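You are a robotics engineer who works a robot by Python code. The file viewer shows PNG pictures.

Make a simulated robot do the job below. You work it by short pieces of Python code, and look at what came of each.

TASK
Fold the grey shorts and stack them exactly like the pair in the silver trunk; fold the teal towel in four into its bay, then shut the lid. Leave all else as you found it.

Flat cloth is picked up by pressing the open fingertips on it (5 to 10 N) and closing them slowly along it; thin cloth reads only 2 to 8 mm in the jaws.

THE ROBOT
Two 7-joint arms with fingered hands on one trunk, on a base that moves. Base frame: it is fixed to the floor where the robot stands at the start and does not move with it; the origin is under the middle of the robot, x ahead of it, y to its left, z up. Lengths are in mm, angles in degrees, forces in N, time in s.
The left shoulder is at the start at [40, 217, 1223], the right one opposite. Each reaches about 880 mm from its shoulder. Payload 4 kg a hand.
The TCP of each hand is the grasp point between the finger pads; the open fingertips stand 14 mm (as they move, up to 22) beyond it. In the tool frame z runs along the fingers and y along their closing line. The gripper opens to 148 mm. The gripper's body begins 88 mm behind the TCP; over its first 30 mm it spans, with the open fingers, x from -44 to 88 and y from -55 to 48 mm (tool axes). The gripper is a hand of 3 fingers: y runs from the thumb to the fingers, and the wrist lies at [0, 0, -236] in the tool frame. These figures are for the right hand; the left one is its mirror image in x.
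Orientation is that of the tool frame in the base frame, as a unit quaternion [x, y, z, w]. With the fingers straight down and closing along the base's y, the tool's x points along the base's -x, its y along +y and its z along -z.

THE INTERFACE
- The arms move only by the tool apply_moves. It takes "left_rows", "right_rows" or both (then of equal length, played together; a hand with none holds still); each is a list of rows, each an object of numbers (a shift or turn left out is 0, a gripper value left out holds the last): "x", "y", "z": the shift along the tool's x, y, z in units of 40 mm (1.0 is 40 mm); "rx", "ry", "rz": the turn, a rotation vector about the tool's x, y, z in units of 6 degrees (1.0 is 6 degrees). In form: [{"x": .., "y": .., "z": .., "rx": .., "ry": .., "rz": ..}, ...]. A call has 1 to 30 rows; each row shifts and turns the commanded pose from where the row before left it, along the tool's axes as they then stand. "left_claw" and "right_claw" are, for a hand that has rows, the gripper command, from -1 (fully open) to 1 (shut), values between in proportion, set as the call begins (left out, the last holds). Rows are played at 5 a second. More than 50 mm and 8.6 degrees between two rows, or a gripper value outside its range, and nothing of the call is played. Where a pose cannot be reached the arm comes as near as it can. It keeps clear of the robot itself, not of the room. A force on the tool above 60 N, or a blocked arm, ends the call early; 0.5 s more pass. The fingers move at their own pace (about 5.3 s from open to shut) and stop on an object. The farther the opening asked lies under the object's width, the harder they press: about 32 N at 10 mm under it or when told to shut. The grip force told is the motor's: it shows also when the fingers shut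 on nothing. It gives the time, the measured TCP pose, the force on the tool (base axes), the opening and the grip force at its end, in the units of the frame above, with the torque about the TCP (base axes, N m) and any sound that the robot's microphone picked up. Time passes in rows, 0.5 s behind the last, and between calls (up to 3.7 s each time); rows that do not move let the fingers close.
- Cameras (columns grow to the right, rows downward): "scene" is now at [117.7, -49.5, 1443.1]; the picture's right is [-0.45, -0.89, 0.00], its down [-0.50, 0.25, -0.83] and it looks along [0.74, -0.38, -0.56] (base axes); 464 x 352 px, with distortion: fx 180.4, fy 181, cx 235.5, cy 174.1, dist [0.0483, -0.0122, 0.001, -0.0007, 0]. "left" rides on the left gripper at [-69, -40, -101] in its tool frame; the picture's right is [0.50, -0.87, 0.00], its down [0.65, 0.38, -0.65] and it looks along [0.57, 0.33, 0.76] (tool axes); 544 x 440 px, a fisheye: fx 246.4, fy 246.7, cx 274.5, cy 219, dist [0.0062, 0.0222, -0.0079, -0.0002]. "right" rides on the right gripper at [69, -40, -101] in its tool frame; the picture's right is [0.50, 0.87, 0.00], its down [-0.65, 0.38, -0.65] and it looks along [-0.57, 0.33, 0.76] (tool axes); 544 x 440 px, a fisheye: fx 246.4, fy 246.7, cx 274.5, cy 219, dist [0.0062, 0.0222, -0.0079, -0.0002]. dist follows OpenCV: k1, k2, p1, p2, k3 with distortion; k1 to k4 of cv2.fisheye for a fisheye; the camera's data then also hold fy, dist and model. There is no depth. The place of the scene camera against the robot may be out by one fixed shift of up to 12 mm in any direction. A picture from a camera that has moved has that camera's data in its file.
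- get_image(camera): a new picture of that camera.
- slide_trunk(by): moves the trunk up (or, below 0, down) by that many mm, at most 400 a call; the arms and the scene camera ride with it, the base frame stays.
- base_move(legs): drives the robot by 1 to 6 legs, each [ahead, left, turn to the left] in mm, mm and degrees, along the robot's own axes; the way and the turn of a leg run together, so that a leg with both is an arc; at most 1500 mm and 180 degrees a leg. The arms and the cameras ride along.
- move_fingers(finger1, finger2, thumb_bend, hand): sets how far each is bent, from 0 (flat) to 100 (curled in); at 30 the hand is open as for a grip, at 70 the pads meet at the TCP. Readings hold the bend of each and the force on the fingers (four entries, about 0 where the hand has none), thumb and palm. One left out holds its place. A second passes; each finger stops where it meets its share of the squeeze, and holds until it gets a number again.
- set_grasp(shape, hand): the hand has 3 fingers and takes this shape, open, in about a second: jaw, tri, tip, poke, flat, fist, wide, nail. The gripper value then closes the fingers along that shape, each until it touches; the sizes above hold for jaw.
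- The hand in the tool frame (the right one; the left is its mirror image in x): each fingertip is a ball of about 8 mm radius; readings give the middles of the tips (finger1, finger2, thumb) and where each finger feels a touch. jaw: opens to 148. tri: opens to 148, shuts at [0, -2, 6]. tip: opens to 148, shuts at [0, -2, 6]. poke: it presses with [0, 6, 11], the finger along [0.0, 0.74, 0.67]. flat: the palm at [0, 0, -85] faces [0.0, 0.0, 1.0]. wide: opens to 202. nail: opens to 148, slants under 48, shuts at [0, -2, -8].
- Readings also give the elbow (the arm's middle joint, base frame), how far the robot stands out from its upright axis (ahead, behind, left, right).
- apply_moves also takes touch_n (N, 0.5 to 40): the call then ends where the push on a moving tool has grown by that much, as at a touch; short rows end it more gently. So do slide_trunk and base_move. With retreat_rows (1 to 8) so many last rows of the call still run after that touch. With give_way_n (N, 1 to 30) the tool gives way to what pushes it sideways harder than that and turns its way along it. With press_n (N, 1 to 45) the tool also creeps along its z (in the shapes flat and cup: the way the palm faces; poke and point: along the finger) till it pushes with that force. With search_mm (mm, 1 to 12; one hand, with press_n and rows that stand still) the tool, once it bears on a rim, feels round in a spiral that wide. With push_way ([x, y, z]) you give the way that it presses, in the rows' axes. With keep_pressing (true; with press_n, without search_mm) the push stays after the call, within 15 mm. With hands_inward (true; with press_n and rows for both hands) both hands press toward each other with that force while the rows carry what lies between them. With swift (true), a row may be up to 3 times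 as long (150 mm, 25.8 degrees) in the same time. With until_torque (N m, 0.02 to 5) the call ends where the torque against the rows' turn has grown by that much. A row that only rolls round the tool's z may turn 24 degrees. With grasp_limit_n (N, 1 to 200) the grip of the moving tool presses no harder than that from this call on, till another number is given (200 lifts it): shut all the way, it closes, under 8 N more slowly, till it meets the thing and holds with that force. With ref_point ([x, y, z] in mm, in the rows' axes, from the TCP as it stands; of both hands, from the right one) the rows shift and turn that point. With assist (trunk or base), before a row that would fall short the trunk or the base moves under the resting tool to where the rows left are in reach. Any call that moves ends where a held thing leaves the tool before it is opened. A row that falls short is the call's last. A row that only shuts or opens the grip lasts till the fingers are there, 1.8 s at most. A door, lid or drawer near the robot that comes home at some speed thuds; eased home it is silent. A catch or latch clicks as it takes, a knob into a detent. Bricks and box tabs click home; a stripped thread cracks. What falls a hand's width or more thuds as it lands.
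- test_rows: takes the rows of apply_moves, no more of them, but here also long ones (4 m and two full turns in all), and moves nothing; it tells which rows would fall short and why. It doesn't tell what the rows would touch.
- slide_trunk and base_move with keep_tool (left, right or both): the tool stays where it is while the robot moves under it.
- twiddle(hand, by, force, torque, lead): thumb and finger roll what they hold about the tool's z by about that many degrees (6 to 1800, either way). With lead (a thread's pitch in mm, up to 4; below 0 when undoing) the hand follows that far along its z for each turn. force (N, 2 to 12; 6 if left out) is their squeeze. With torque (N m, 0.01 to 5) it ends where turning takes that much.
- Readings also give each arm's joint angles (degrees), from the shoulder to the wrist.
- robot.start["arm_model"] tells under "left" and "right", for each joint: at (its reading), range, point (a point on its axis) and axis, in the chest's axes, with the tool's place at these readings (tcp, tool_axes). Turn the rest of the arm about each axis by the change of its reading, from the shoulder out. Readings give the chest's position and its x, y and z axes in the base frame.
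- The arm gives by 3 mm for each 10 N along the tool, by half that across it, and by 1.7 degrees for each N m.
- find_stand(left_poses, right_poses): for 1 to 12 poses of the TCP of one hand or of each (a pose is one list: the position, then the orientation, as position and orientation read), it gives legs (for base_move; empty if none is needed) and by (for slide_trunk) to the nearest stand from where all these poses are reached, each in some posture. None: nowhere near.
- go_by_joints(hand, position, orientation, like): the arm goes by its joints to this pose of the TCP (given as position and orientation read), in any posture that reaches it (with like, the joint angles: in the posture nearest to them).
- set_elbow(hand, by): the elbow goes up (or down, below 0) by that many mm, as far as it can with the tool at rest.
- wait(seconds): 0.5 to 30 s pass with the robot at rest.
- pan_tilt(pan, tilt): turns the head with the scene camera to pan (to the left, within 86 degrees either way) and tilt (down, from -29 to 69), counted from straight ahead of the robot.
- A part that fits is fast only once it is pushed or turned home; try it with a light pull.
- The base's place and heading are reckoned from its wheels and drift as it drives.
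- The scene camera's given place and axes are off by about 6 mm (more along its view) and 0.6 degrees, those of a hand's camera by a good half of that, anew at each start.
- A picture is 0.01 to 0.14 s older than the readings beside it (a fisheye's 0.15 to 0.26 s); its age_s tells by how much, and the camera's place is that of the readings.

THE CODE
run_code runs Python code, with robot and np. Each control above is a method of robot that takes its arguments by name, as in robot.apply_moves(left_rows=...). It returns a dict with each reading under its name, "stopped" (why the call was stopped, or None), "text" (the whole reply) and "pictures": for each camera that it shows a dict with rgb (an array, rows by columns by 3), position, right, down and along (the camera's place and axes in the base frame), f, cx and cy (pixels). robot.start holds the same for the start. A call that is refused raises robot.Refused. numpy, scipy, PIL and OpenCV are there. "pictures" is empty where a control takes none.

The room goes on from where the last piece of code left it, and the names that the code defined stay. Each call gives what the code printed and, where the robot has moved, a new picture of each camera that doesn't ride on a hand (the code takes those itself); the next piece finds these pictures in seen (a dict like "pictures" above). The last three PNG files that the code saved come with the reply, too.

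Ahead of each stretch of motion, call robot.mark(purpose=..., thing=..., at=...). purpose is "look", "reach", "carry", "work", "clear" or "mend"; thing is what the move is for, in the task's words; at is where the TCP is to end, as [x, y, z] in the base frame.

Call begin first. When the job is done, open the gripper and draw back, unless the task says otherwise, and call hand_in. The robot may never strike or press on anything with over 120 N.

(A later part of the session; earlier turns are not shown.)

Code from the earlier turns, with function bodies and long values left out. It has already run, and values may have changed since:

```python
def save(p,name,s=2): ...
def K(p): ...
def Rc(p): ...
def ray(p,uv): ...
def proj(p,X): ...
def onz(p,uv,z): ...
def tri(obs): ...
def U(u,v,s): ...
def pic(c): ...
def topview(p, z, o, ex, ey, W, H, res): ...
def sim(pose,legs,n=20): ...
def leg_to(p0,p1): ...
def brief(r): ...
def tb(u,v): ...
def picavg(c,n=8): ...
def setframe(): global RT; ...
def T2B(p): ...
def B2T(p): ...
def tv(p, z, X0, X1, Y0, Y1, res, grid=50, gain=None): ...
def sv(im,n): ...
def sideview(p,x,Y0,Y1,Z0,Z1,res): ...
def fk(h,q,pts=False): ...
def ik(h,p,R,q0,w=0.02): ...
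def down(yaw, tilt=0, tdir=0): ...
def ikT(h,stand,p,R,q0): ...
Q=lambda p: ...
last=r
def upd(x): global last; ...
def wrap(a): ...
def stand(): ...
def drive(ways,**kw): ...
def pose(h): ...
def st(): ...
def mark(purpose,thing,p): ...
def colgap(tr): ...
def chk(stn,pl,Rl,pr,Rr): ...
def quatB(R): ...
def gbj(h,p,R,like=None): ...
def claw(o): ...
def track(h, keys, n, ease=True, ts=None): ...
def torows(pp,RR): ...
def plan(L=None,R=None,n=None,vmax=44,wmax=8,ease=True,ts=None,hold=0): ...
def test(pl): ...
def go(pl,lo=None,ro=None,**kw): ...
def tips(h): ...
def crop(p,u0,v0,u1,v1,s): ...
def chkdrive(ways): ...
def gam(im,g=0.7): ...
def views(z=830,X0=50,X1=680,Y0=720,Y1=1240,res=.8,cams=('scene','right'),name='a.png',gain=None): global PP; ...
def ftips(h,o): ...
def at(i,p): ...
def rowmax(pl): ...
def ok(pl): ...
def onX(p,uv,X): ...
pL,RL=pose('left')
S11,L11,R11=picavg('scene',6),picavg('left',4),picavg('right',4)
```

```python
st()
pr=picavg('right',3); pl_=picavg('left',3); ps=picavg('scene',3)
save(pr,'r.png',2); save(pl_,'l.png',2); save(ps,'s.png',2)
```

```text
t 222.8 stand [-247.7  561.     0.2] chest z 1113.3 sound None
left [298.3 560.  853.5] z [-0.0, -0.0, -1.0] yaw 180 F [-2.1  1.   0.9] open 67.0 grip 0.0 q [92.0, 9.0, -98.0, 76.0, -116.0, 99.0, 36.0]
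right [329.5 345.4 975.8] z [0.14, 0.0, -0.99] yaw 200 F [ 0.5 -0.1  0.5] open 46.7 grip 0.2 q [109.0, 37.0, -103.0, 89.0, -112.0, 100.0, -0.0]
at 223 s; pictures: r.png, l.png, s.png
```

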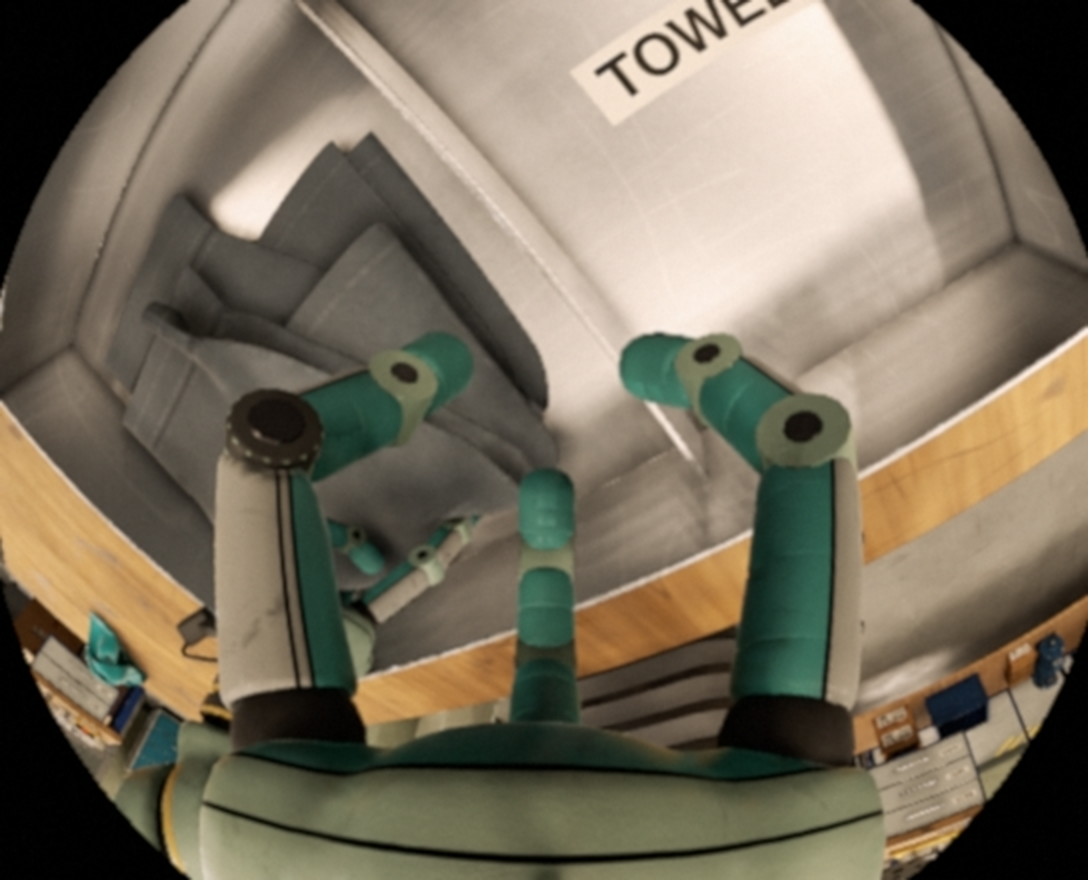

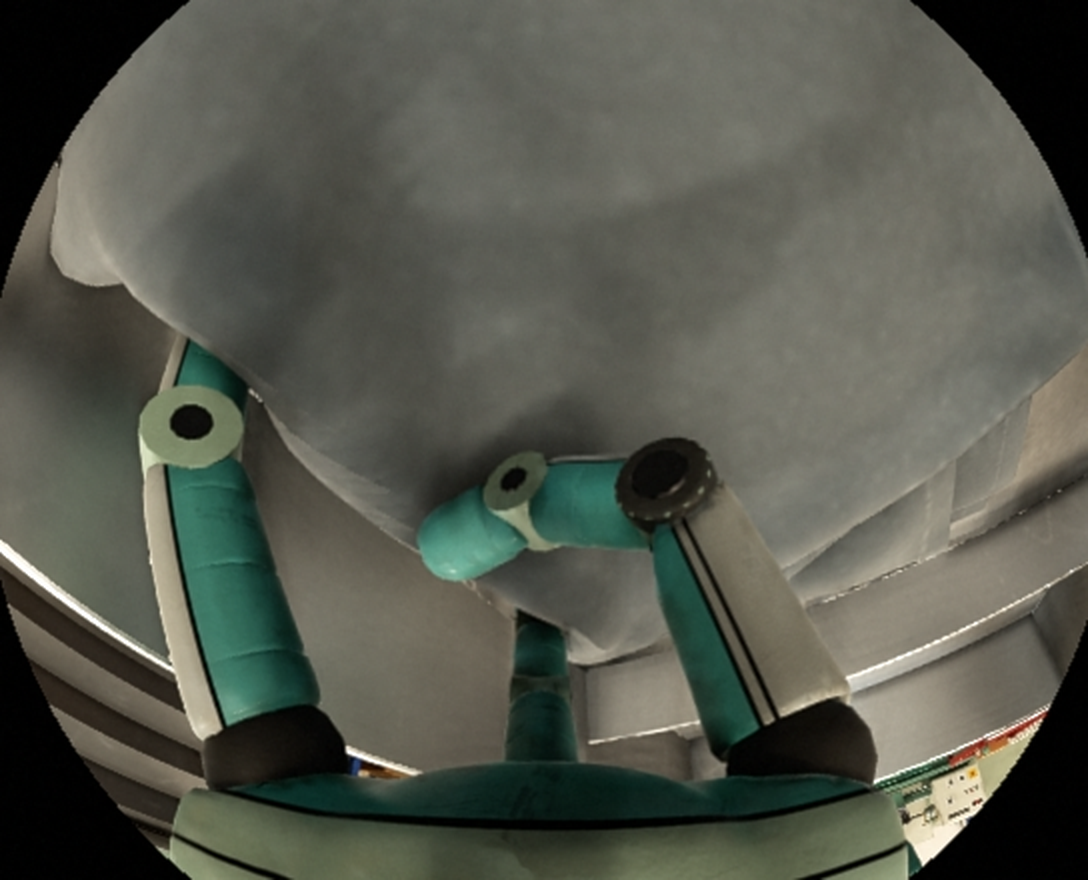

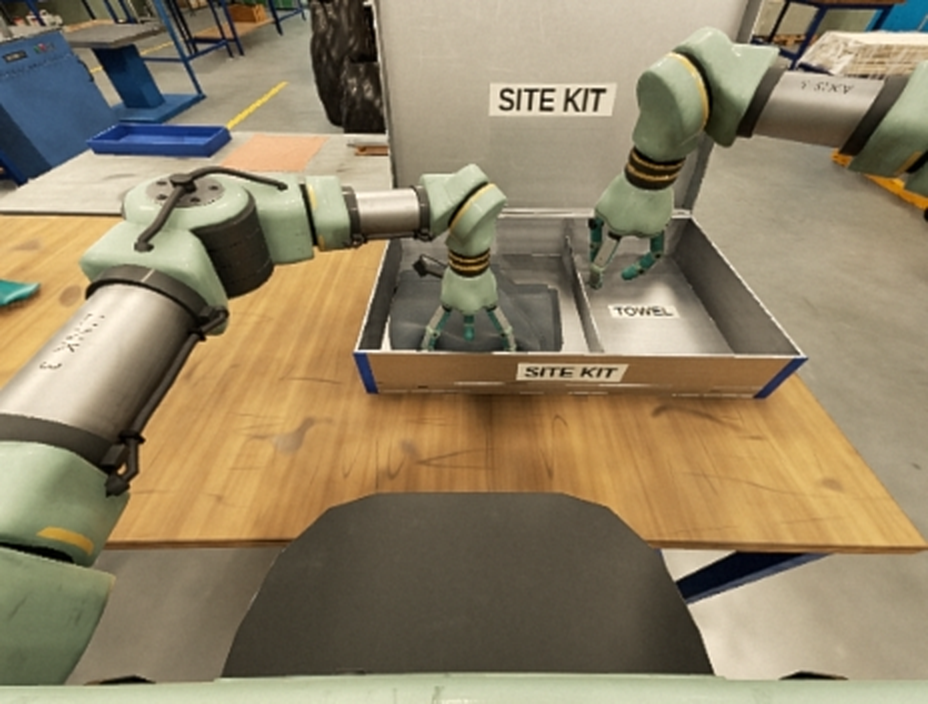

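```python
pr=picavg('right',6)
im=crop(pr,30,40,310,350,4)
sv(np.clip((im.astype(float)-30)*255/120,0,255).astype(np.uint8),'a.png')
sv(tv(pr,845,190,600,340,740,.5,gain=(30,160)),'b.png')
print(tips('left').round())
print({k:v for k,v in last.items() if k not in('pictures','text')})
```

```text
[[257. 632. 848.]
 [257. 490. 848.]
 [275. 561. 882.]]
{'stopped': None, 't': 222.8, 'left_position': [815.4, -666.6, 853.5], 'left_orientation': [0.792, 0.61, 0.002, 0.001], 'left_contact_force': [1.8, -1.5, 0.9], 'left_wrist_torque': [0.0, -0.05, 0.02], 'left_opening': 67.0, 'left_finger_force': 0.0, 'left_shape': 'fingers', 'left_bend': [29.0, 30.0, 95.0], 'left_finger forces': [0.0, 0.0, 0.0, 0.1, 0.1, 0.0], 'left_fingertips': [[-71.9, 41.5, 5.3], [69.8, 41.7, 6.0], [-0.8, 23.2, -28.3]], 'left_joint angles': [92.5, 8.8, -98.5, 76.4, -116.2, 99.3, 36.4], 'left_elbow': [889.0, -937.0, 1126.0], 'right_position': [839.7, -451.1, 975.8], 'right_orientation': [0.671, 0.738, -0.035, -0.063], 'right_contact_force': [-0.5, 0.2, 0.5], 'right_wrist_torque': [-0.01, -0.08, 0.02], 'right_opening': 46.7, 'right_finger_force': 0.2, 'right_shape': 'jaw', 'right_bend': [58.0, 58.0, 57.0], 'right_finger forces': [0.0, 0.0, 0.0, 0.0, 0.1, 0.0], 'right_fingertips': [[27.4, 15.7, 5.8], [-27.1, 16.5, 5.3], [0.4, -31.0, 6.4]], 'right_joint angles': [109.2, 36.6, -103.1, 88.8, -112.2, 100.5, -0.2], 'right_elbow': [1120.0, -322.0, 1210.0], "left joints allow a turn about the tool's z of": [210.0, -160.0], 'trunk travel left (down, up)': [-284.0, 221.0], 'robot x, y, heading': [1343.3, -806.1, 165.5], 'stands out': [640.0, 280.0, 310.0, 490.0], 'chest position': [1337.2, -801.9, 1113.3], 'chest axes': [[-0.9679, 0.2513, -0.0049], [-0.2513, -0.9679, 0.0009], [-0.0045, 0.0021, 1.0]], 'head pan, tilt':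 [0.1, 47.9], 'stops so far': 1}
at 223 s; pictures: a.png, b.png
```

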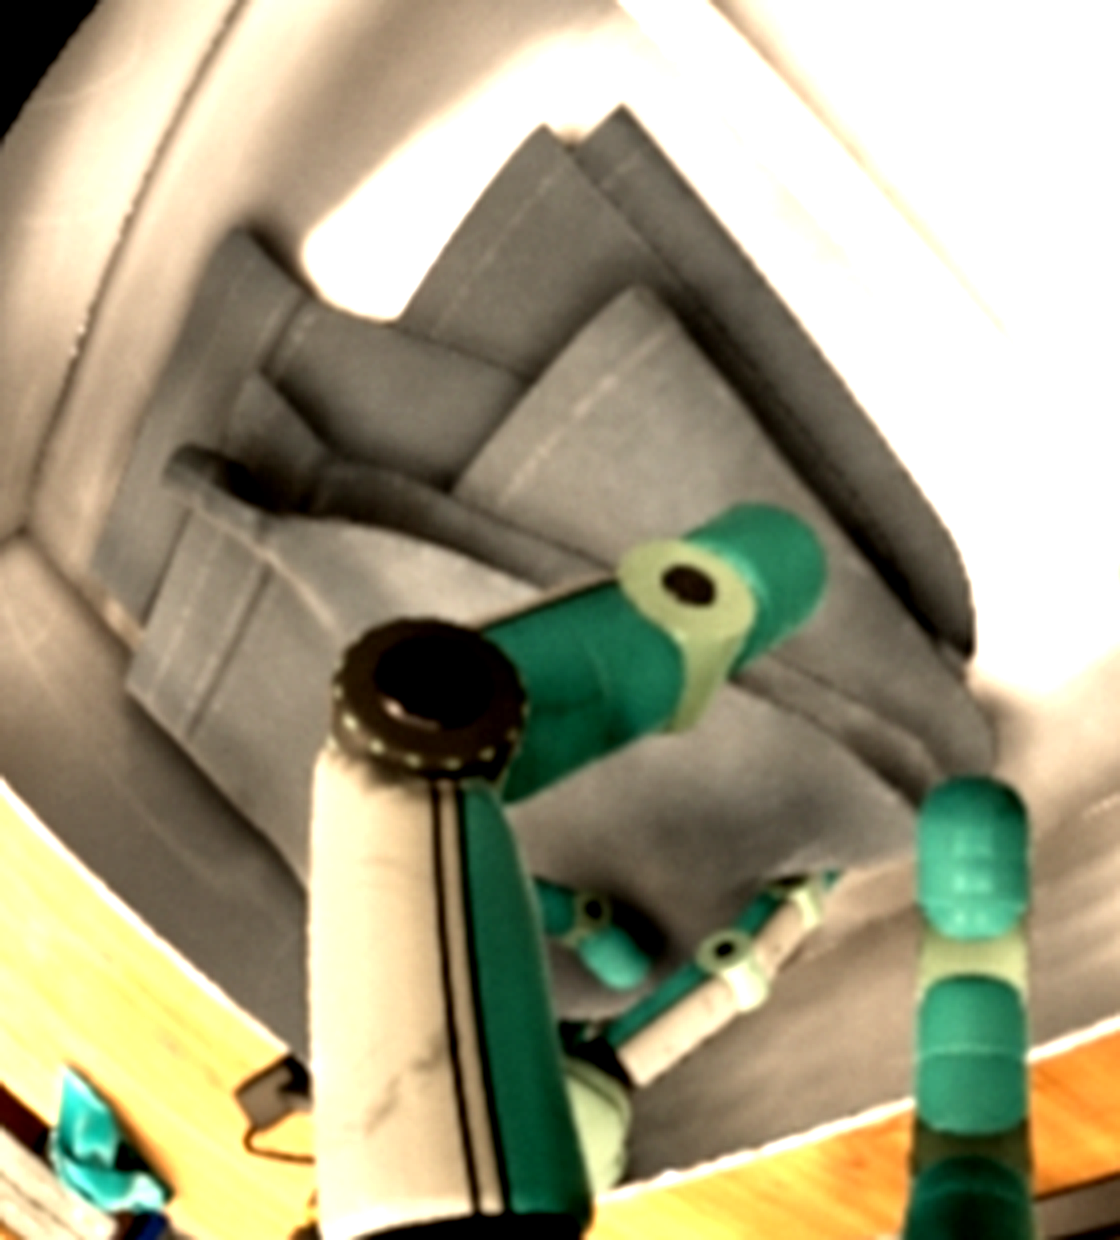

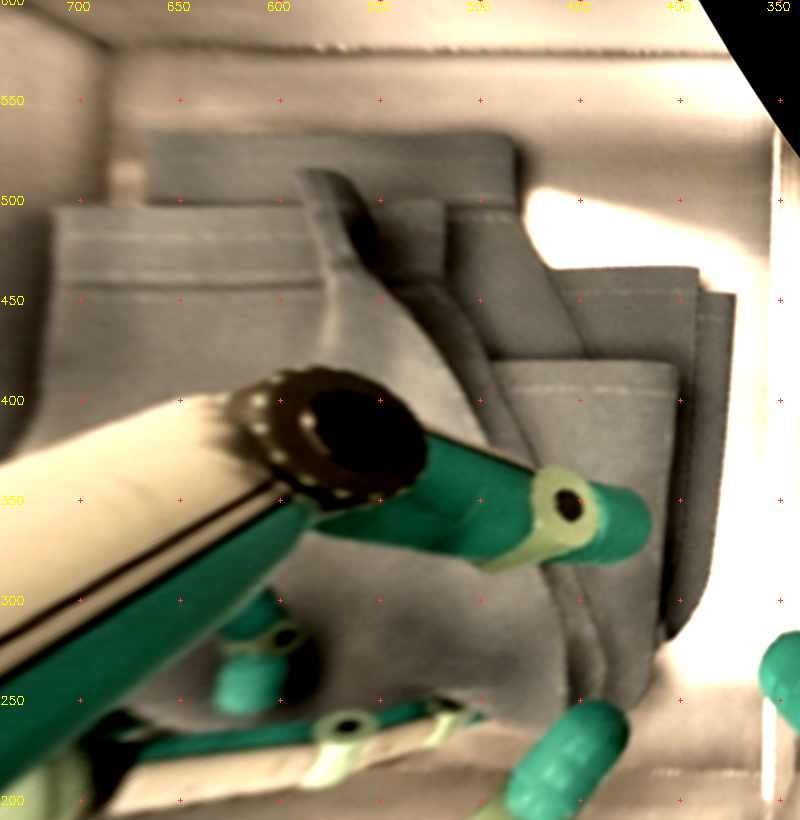

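```python
pl=plan(L=[((272,648,859),down(180,9,0))],R=[((272,462,955),down(180,5,0))],n=19,ease=False,hold=2)
if ok(pl):
    mark('mend','grey shorts',(272,648,859))
    upd(robot.move_fingers(finger1=62,finger2=62,thumb_bend=61,hand='left'))
    print(last['left_bend'],last['stopped'])
    x=go(pl,ro=84); print(x['stopped'],x['left_bend'],x['left_finger forces']); st()
    pr=picavg('right',3); pl_=picavg('left',3)
    save(pr,'r.png',2); save(pl_,'l.png',2)
```

```text
rows {'left_rows': 21, 'right_rows': 21} {'left_rows': (np.float64(4.8), np.float64(0.5)), 'right_rows': (np.float64(6.9), np.float64(1.1))} 
[57.0, 59.0, 63.0] None
None [61.0, 60.0, 61.0] [0.0, 0.0, 0.1, 0.0, 0.0, 0.0]
t 229.3 stand [-247.7  561.     0.2] chest z 1113.3 sound None
left [272.8 647.1 859.2] z [0.16, -0.01, -0.99] yaw 180 F [ 0.9 -3.3  1.7] open 26.7 grip 0.0 q [94.0, 26.0, -100.0, 102.0, -126.0, 95.0, 49.0]
right [272.3 462.4 955.2] z [0.08, -0.0, -1.0] yaw 180 F [ 0.1 -0.1  0.4] open 83.2 grip 0.0 q [105.0, 26.0, -98.0, 97.0, -114.0, 104.0, 38.0]
at 229 s; pictures: scene, r.png, l.png
```

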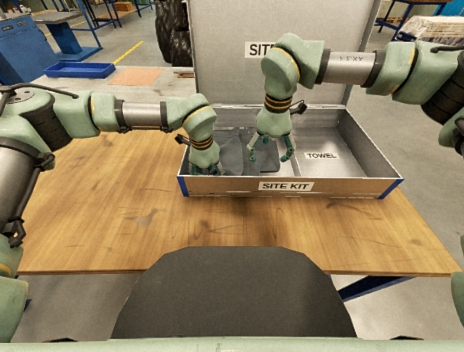

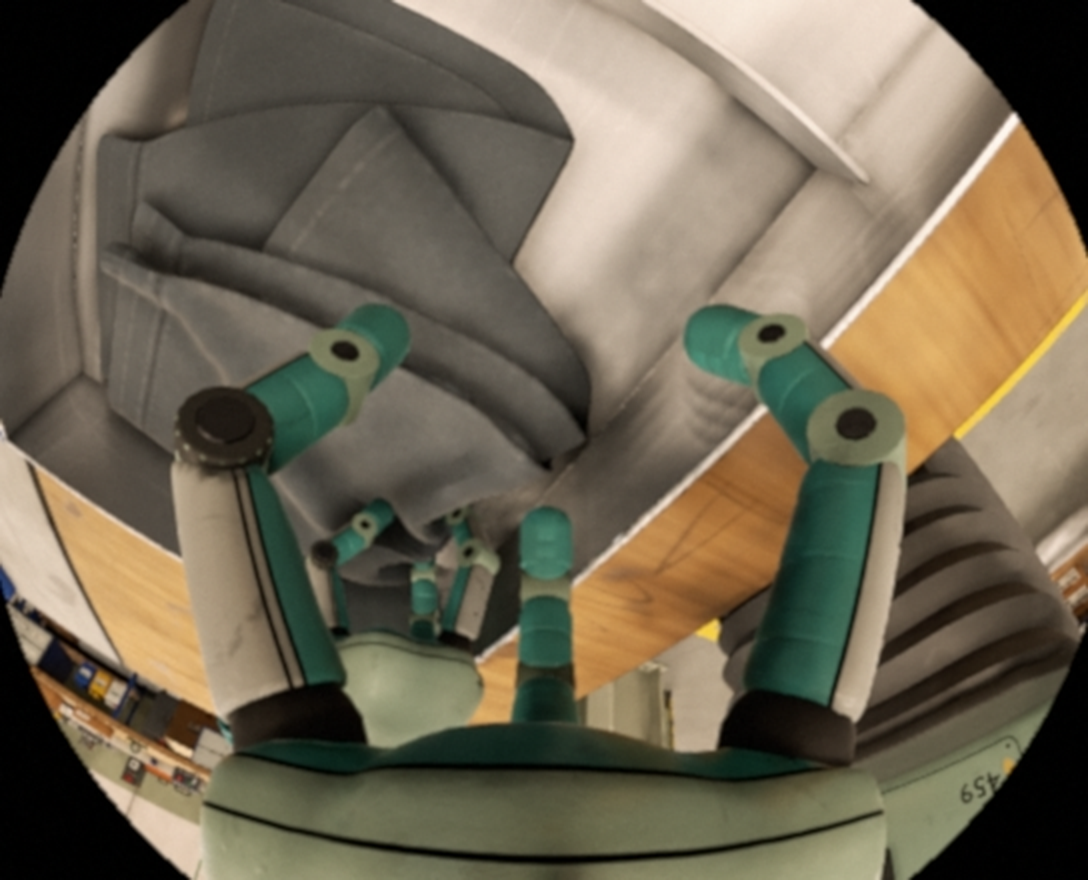

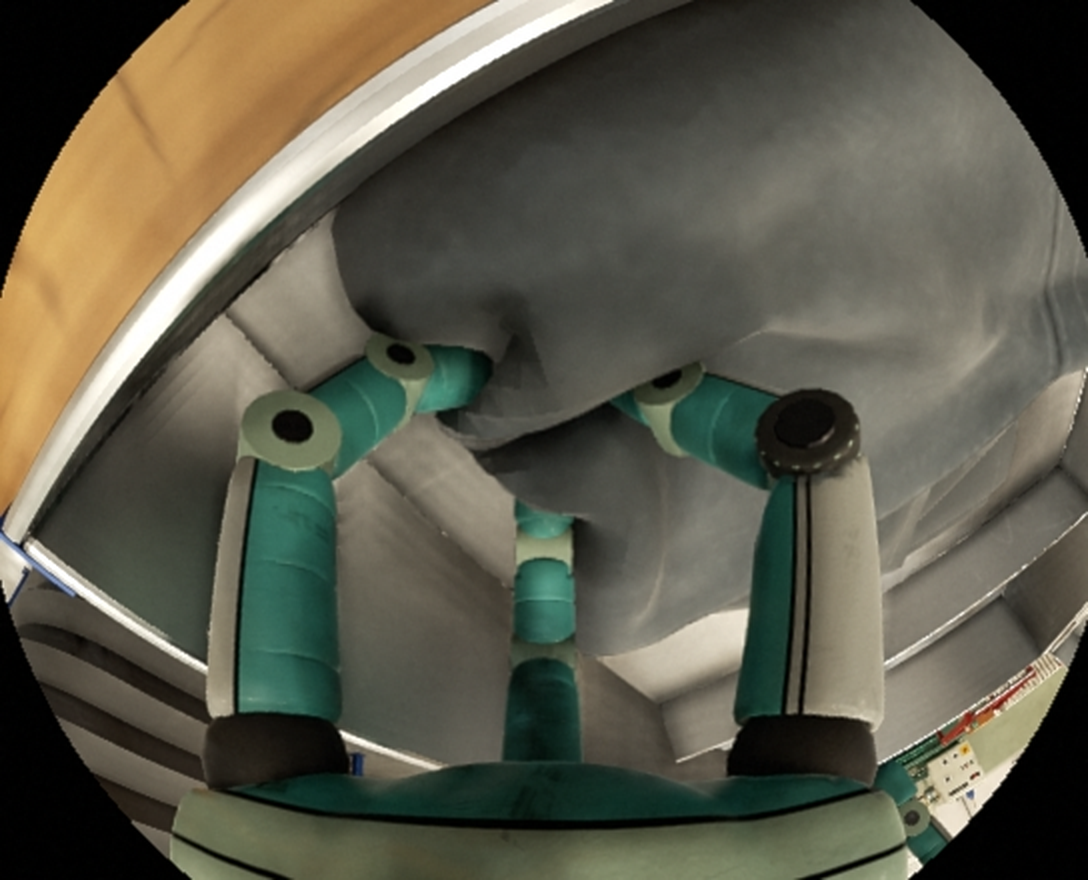

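```python
pr=picavg('right',6); pl_=picavg('left',6)
def enh(im,a=30,b=150): return np.clip((im.astype(float)-a)*255/(b-a),0,255).astype(np.uint8)
sv(enh(crop(pr,130,170,320,330,6)),'a.png')
sv(enh(crop(pl_,150,80,420,350,4)),'b.png')
sv(tv(pr,848,190,600,340,740,.5,gain=(30,160)),'c.png')
print(tips('left').round())
```

```text
[[263. 668. 851.]
 [263. 624. 851.]
 [299. 647. 857.]]
at 229 s; pictures: a.png, b.png, c.png
```

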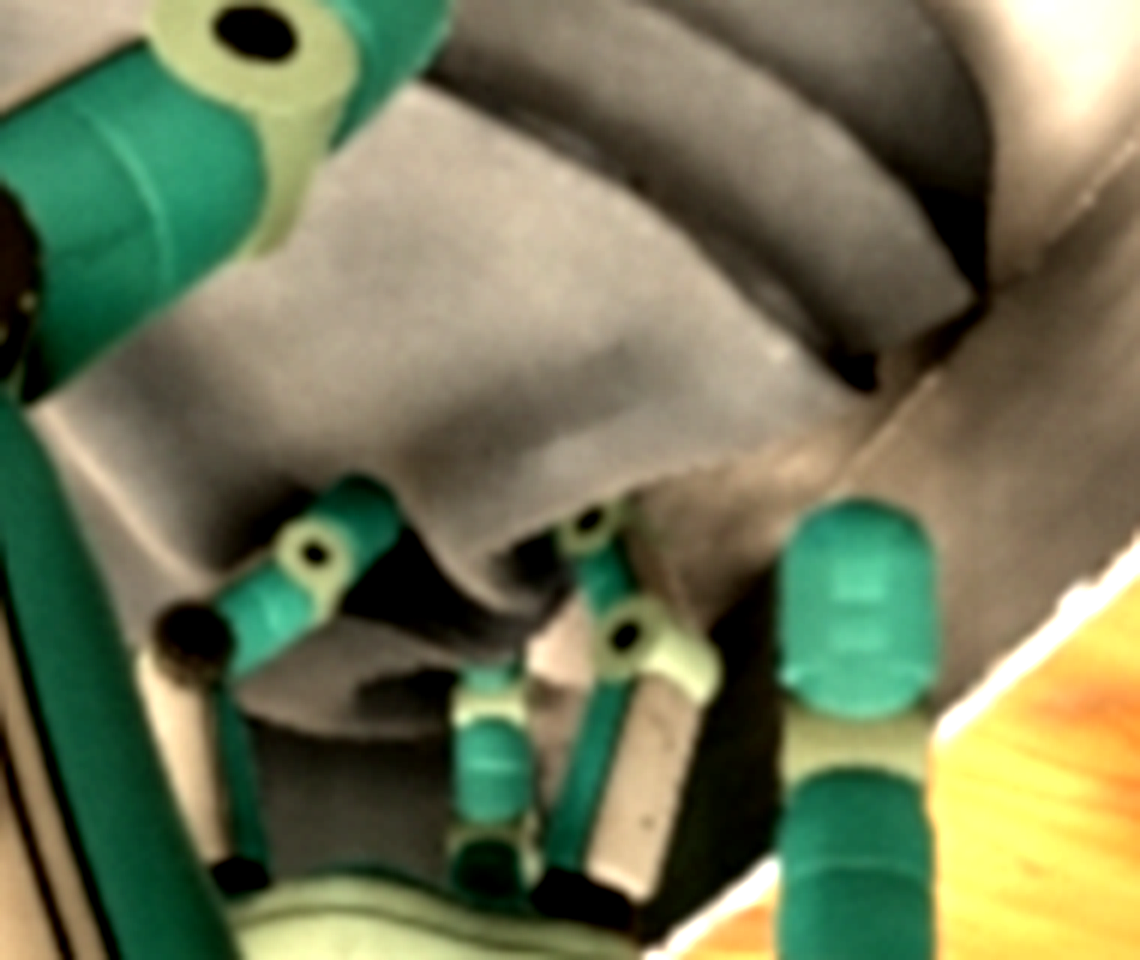

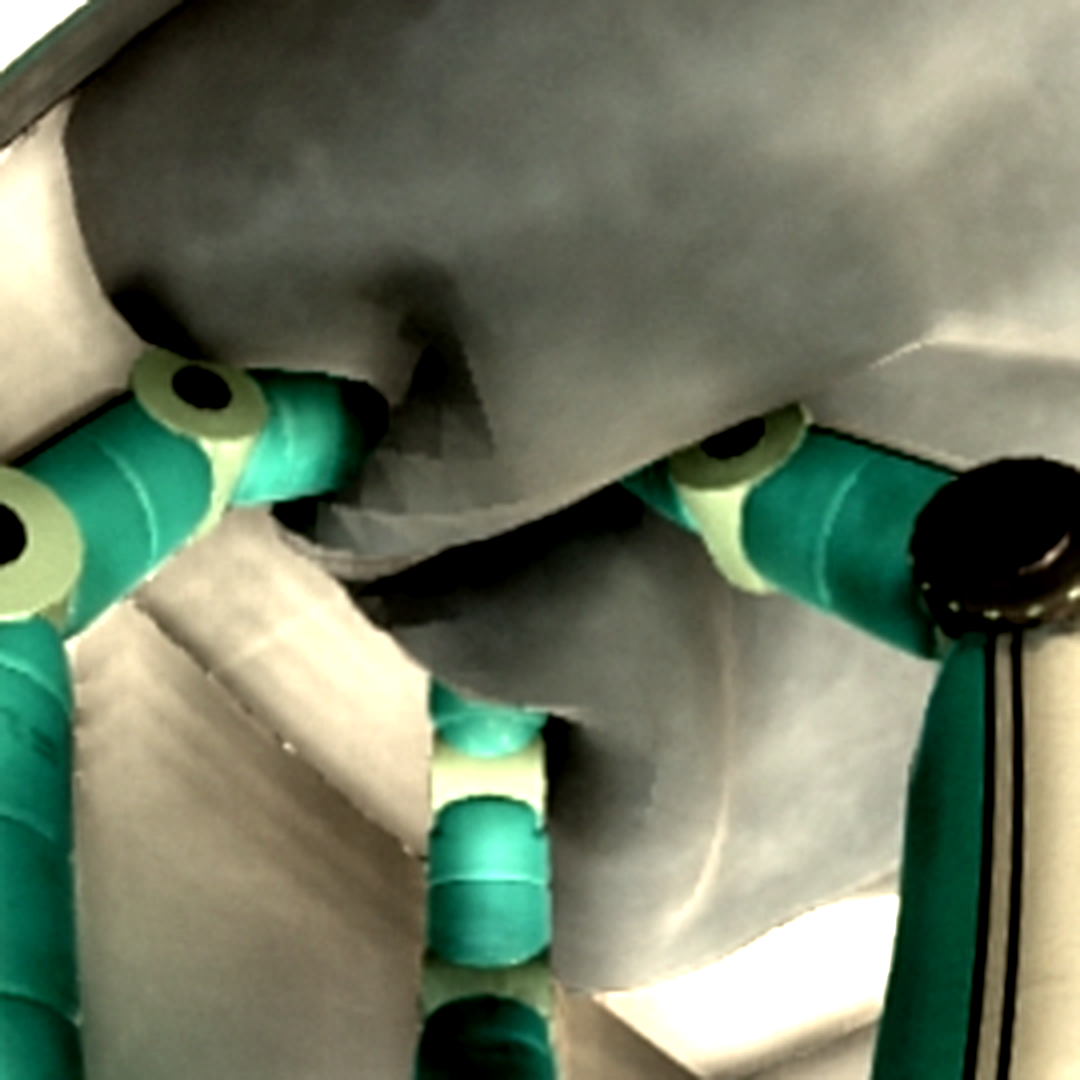

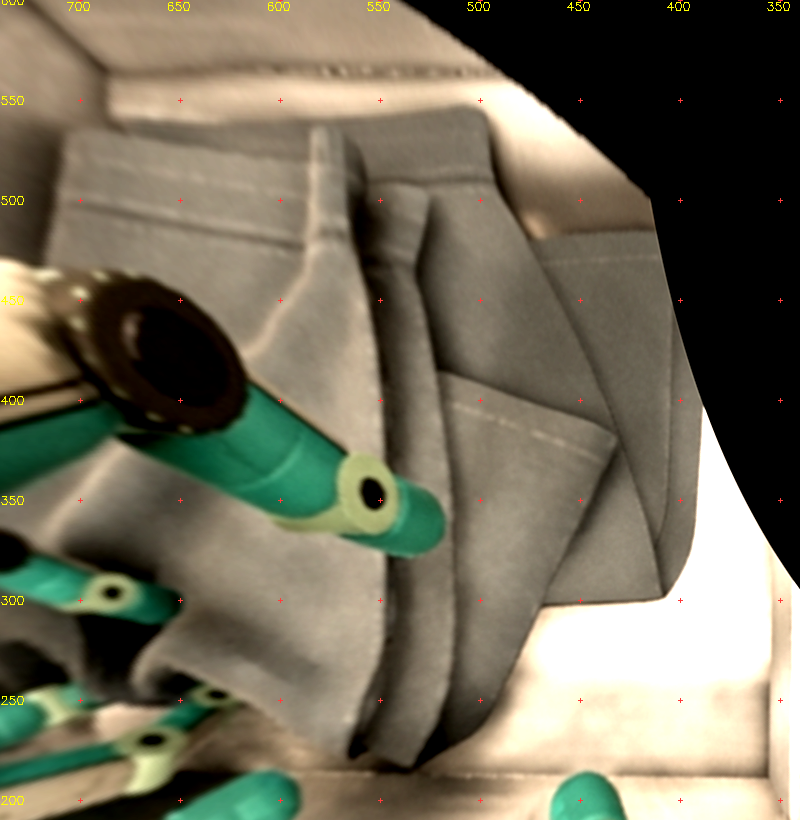

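```python
mark('mend','grey shorts',(272,647,859))
x=go({'left_rows':[{} for i in range(6)]},lo=0); print(x['left_opening'],x['left_finger_force'],x['left_finger forces'],x['left_bend'])
pl=plan(L=[((284,628,890),down(180,14,0)),((325,590,955),down(180,24,0))],R=[((310,350,985),down(190,8,0))],n=8)
print(ok(pl))
pl_=picavg('left',3); sv(enh(crop(pl_,150,80,420,350,4)),'b.png')
```

```text
18.3 31.8 [0.1, 0.0, 0.0, 0.0, 0.0, 0.1] [71.0, 67.0, 64.0]
rows {'left_rows': 8, 'right_rows': 8} {'left_rows': (np.float64(19.5), np.float64(2.3)), 'right_rows': (np.float64(19.1), np.float64(1.6))} 
True
at 232 s; pictures: scene, b.png
```

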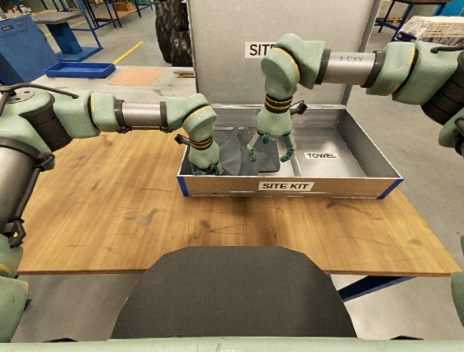

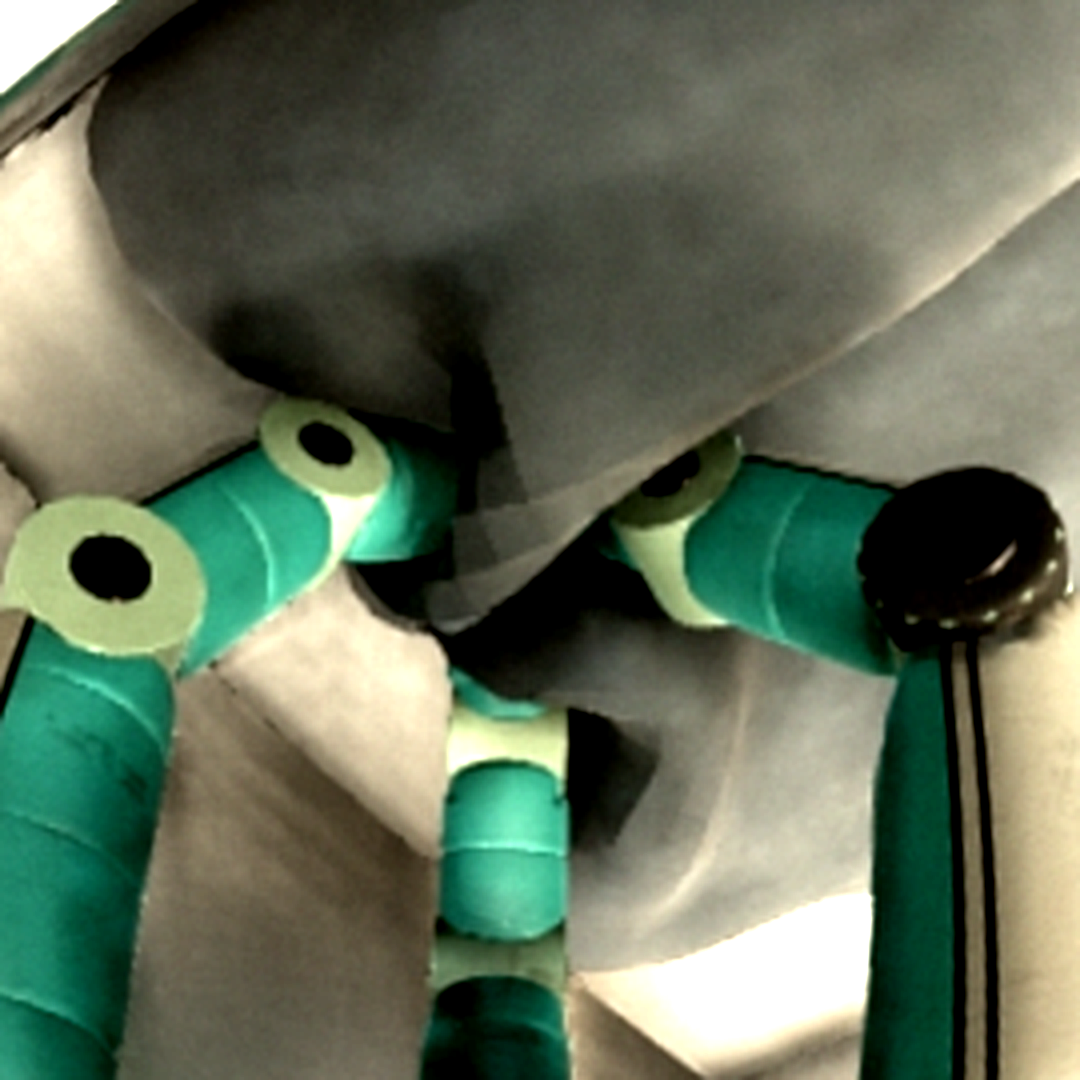

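```python
mark('mend','grey shorts',(325,590,955))
x=go(pl,ro=120); st()
pr=picavg('right',4); pl_=picavg('left',3); ps=picavg('scene',4)
save(pr,'r.png',2); save(pl_,'l.png',2); sv(gam(crop(ps,160,70,340,210,6)),'s.png')
```

```text
t 234.1 stand [-247.7  561.     0.2] chest z 1113.3 sound None
left [326.1 589.4 954.2] z [0.41, 0.01, -0.91] yaw 180 F [-0.8  0.5 -1.7] open 18.0 grip 32.2 q [103.0, 17.0, -98.0, 98.0, -132.0, 97.0, 53.0]
right [309.4 349.  984.7] z [0.14, 0.0, -0.99] yaw 190 F [0.3 0.1 0.5] open 119.5 grip 0.0 q [110.0, 38.0, -102.0, 94.0, -113.0, 103.0, 12.0]
at 234 s; pictures: scene, r.png, l.png, s.png
```

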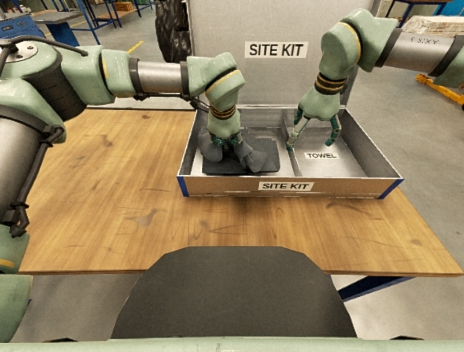

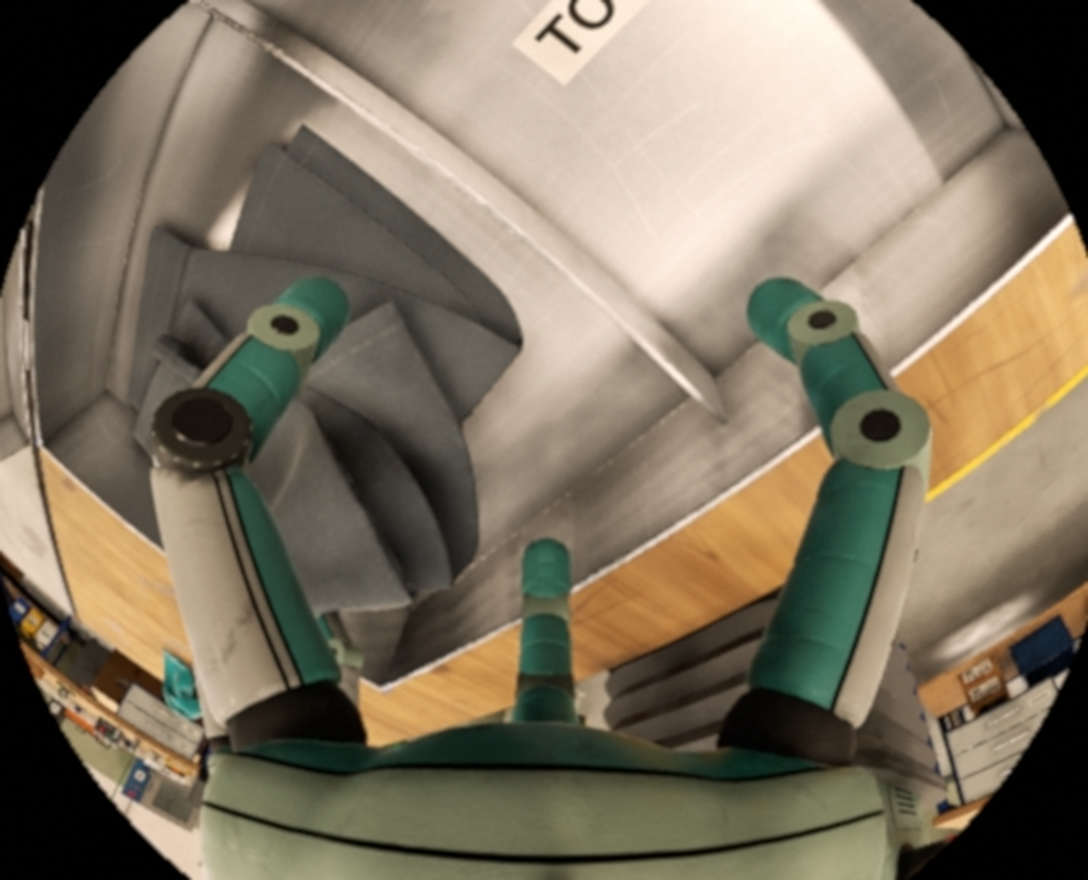

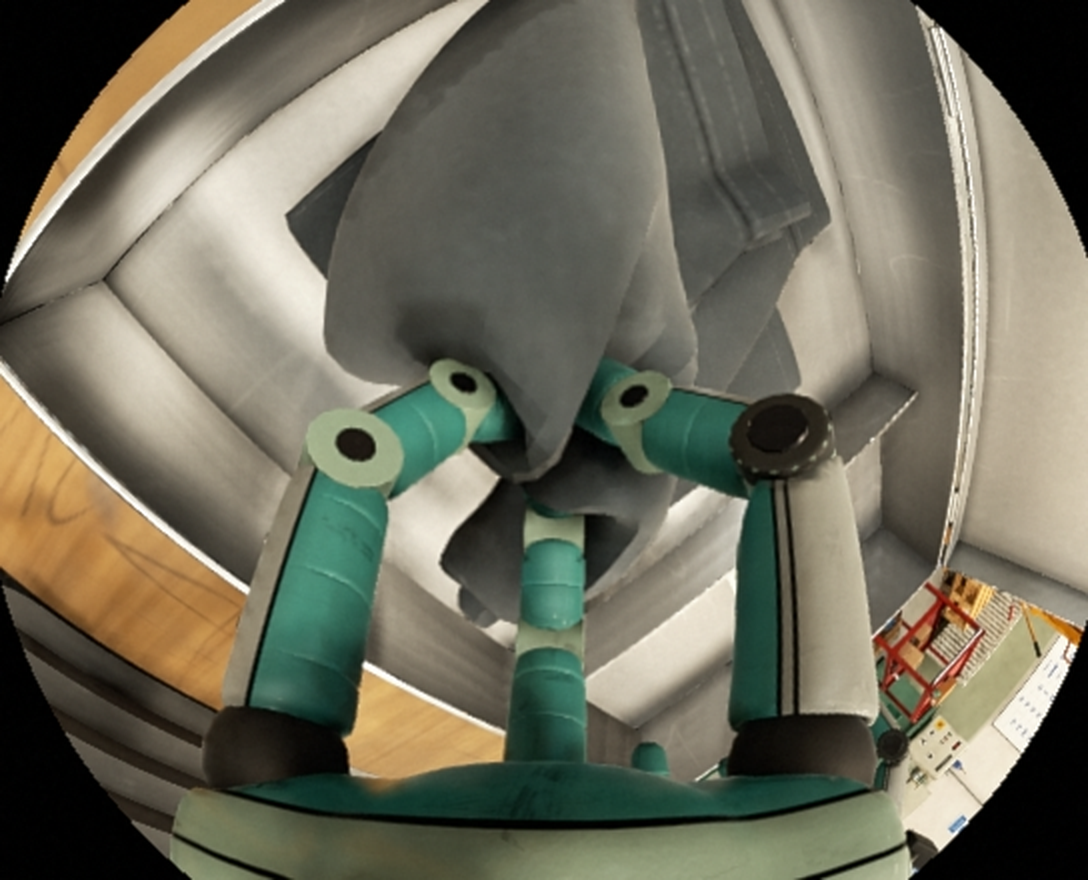

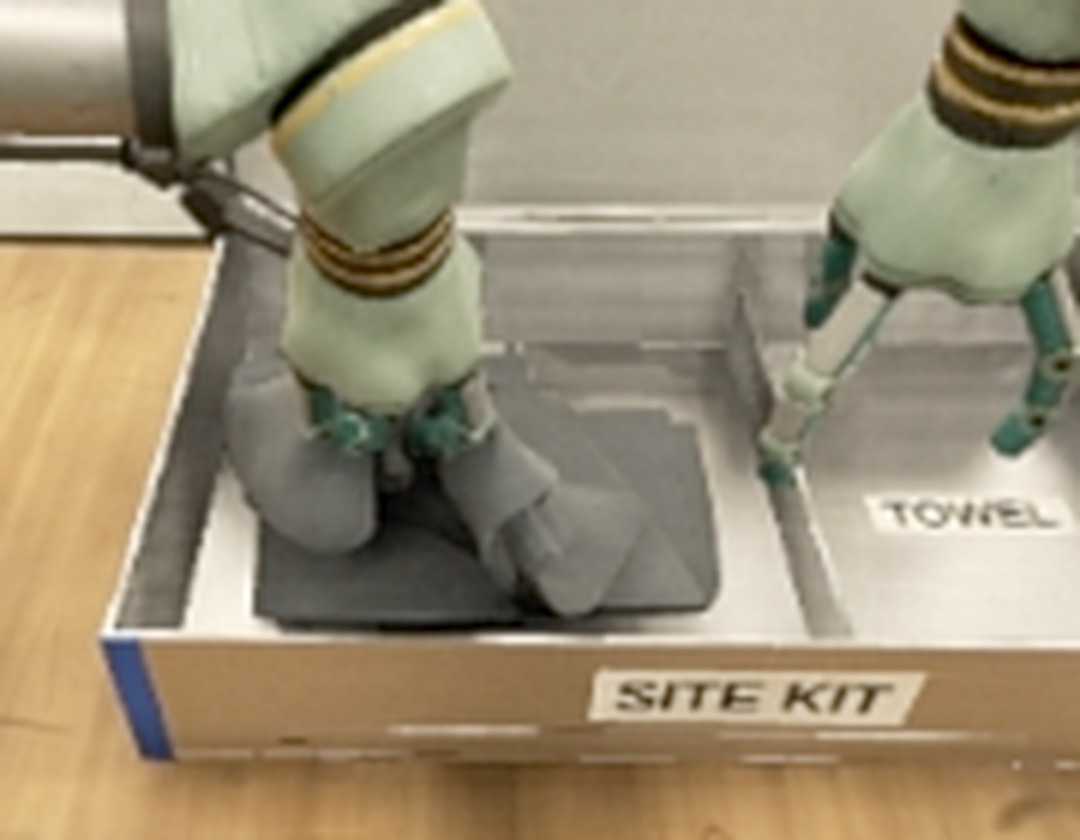

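```python
pl=plan(L=[((365,590,1040),down(180,26,0)),((375,630,1150),down(180,26,0)),((340,760,1215),down(180,26,0))],R=[((345,400,975),down(190,10,0))])
if ok(pl):
    mark('mend','grey shorts',(340,760,1215))
    x=go(pl,ro=148); st()
pr=picavg('right',4); pl_=picavg('left',3); ps=picavg('scene',4)
save(pr,'r.png',2); save(ps,'s.png',2)
sv(np.hstack([tv(p,835,190,620,330,740,.7,gain=(20,180)) for p in (pr,ps)]),'c.png')
```

```text
rows {'left_rows': 12, 'right_rows': 12} {'left_rows': (np.float64(40.9), np.float64(0.6)), 'right_rows': (np.float64(6.6), np.float64(0.2))} 
t 237.8 stand [-247.7  561.     0.2] chest z 1113.3 sound None
left [ 339.4  761.3 1214.6] z [0.44, -0.0, -0.9] yaw 180 F [-0.5 -0.5 -3.1] open 18.0 grip 31.7 q [131.0, 32.0, -98.0, 79.0, -114.0, 112.0, 10.0]
right [345.6 401.2 974.5] z [0.17, 0.0, -0.98] yaw 190 F [ 0.  -0.4  0.8] open 147.0 grip 0.1 q [107.0, 30.0, -101.0, 86.0, -114.0, 100.0, 15.0]
at 242 s; pictures: scene, r.png, s.png, c.png
```

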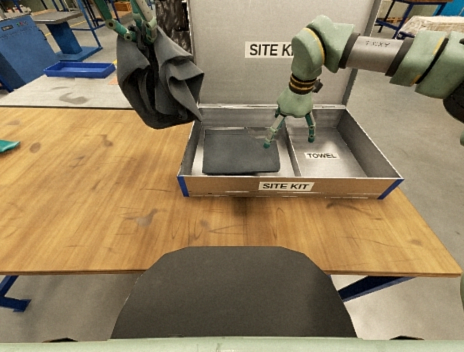

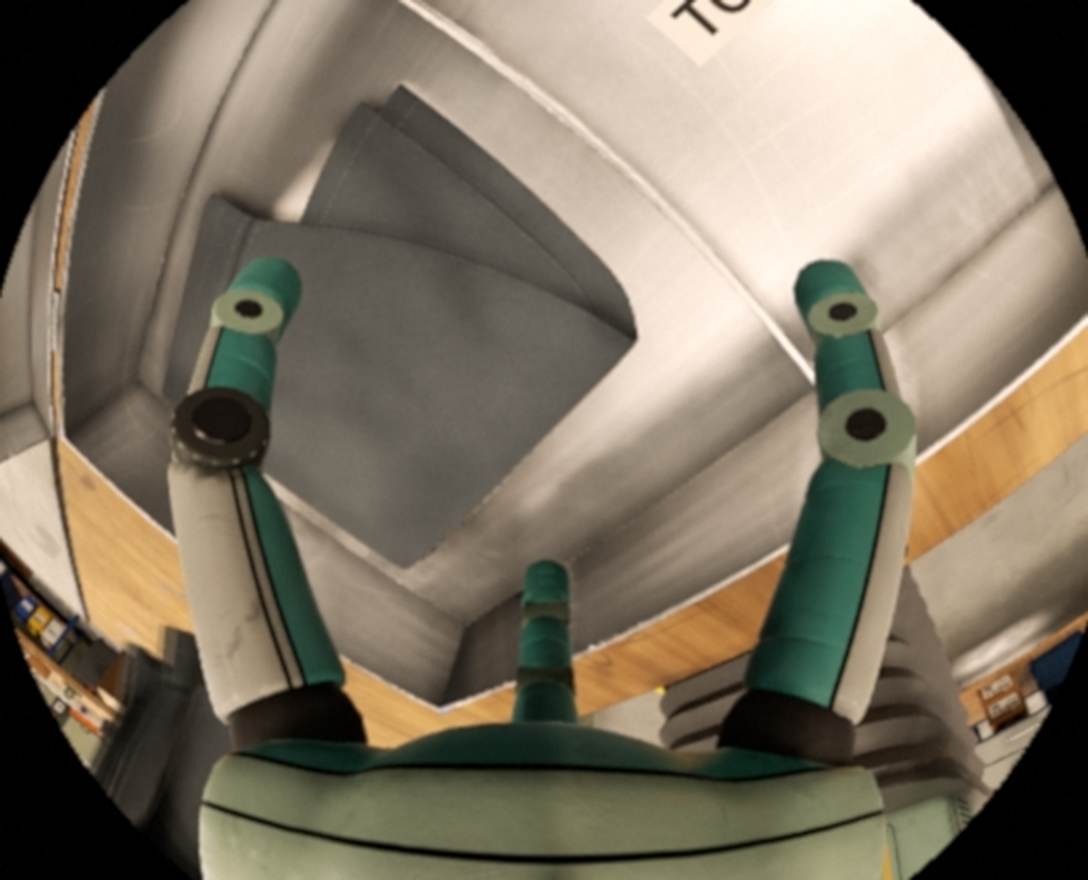

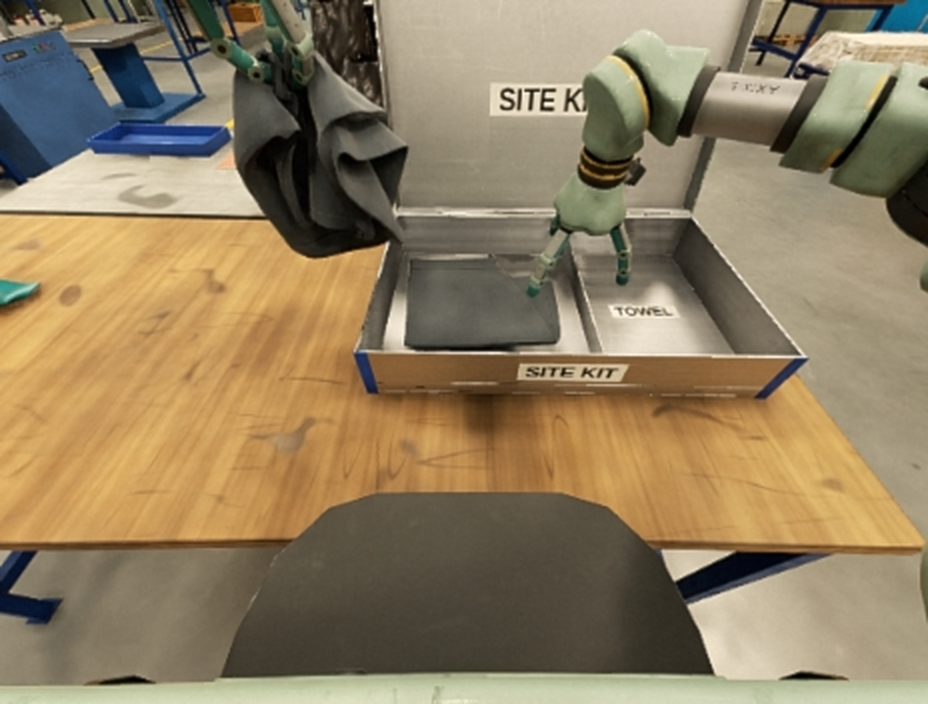

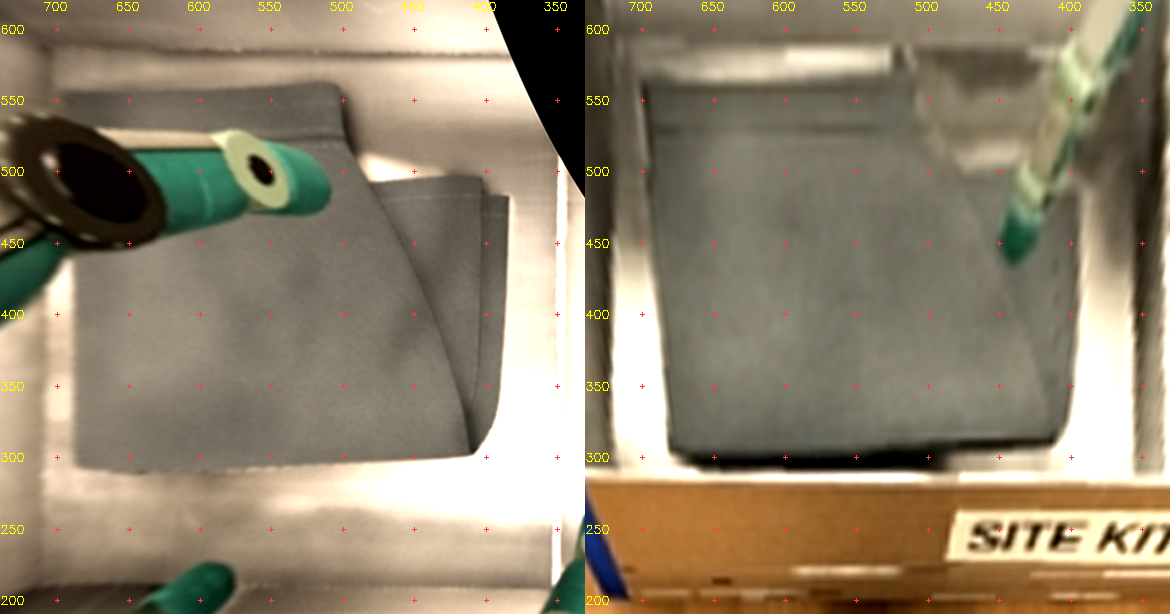

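```python
pl=plan(R=[((385,505,925),down(182,3,0)),((400,548,868),down(180,0,0))])
if ok(pl):
    mark('mend','example shorts in the trunk',(372,546,852))
    x=go(pl); 
    x=go({'right_rows':[{} for i in range(6)]},press_n=5); st()
    print(x['right_finger forces'])
```

```text
rows {'right_rows': 6} {'right_rows': (np.float64(39.8), np.float64(3.5))} 
t 246.3 stand [-247.7  561.     0.2] chest z 1113.3 sound None
left [ 340.1  762.1 1214.4] z [0.44, -0.0, -0.9] yaw 180 F [-0.3 -0.4 -2.2] open 18.0 grip 32.5 q [131.0, 31.0, -98.0, 78.0, -114.0, 112.0, 10.0]
right [399.4 547.4 856.5] z [-0.0, -0.01, -1.0] yaw 180 F [ 0.1 -0.1  0.7] open 147.0 grip 0.1 q [92.0, -5.0, -104.0, 34.0, -109.0, 101.0, 6.0]
[0.0, 0.1, 0.0, 0.0, 0.1, 0.0]
at 246 s; pictures: scene
```

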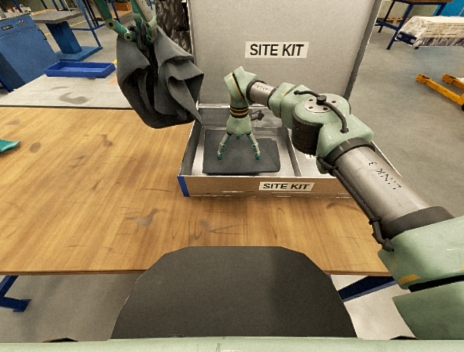

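```python
p,R=pose('right')
pl=plan(R=[(p+[-27,0,0],None)],n=7); pl['right_rows']=[{},{},{},{},{}]+pl['right_rows']
x=go(pl,press_n=4); st(); print(x['right_finger forces'])
pr=picavg('right',4); ps=picavg('scene',4)
sv(np.hstack([tv(p,835,190,620,330,740,.7,gain=(20,180)) for p in (pr,ps)]),'c.png')
sv(enh(crop(ps,100,0,220,140,8),10,150),'a.png')
```

```text
t 249.3 stand [-247.7  561.     0.2] chest z 1113.3 sound None
left [ 340.1  762.1 1214.4] z [0.44, -0.0, -0.9] yaw 180 F [-0.4 -0.4 -2. ] open 18.0 grip 31.4 q [131.0, 31.0, -98.0, 78.0, -114.0, 112.0, 10.0]
right [373.2 546.2 854. ] z [0.0, 0.0, -1.0] yaw 180 F [2.9 0.4 3.9] open 147.0 grip 0.1 q [93.0, 2.0, -102.0, 51.0, -111.0, 99.0, 18.0]
[0.7, 2.5, 0.0, 0.0, 0.7, 0.0]
at 249 s; pictures: scene, c.png, a.png
```

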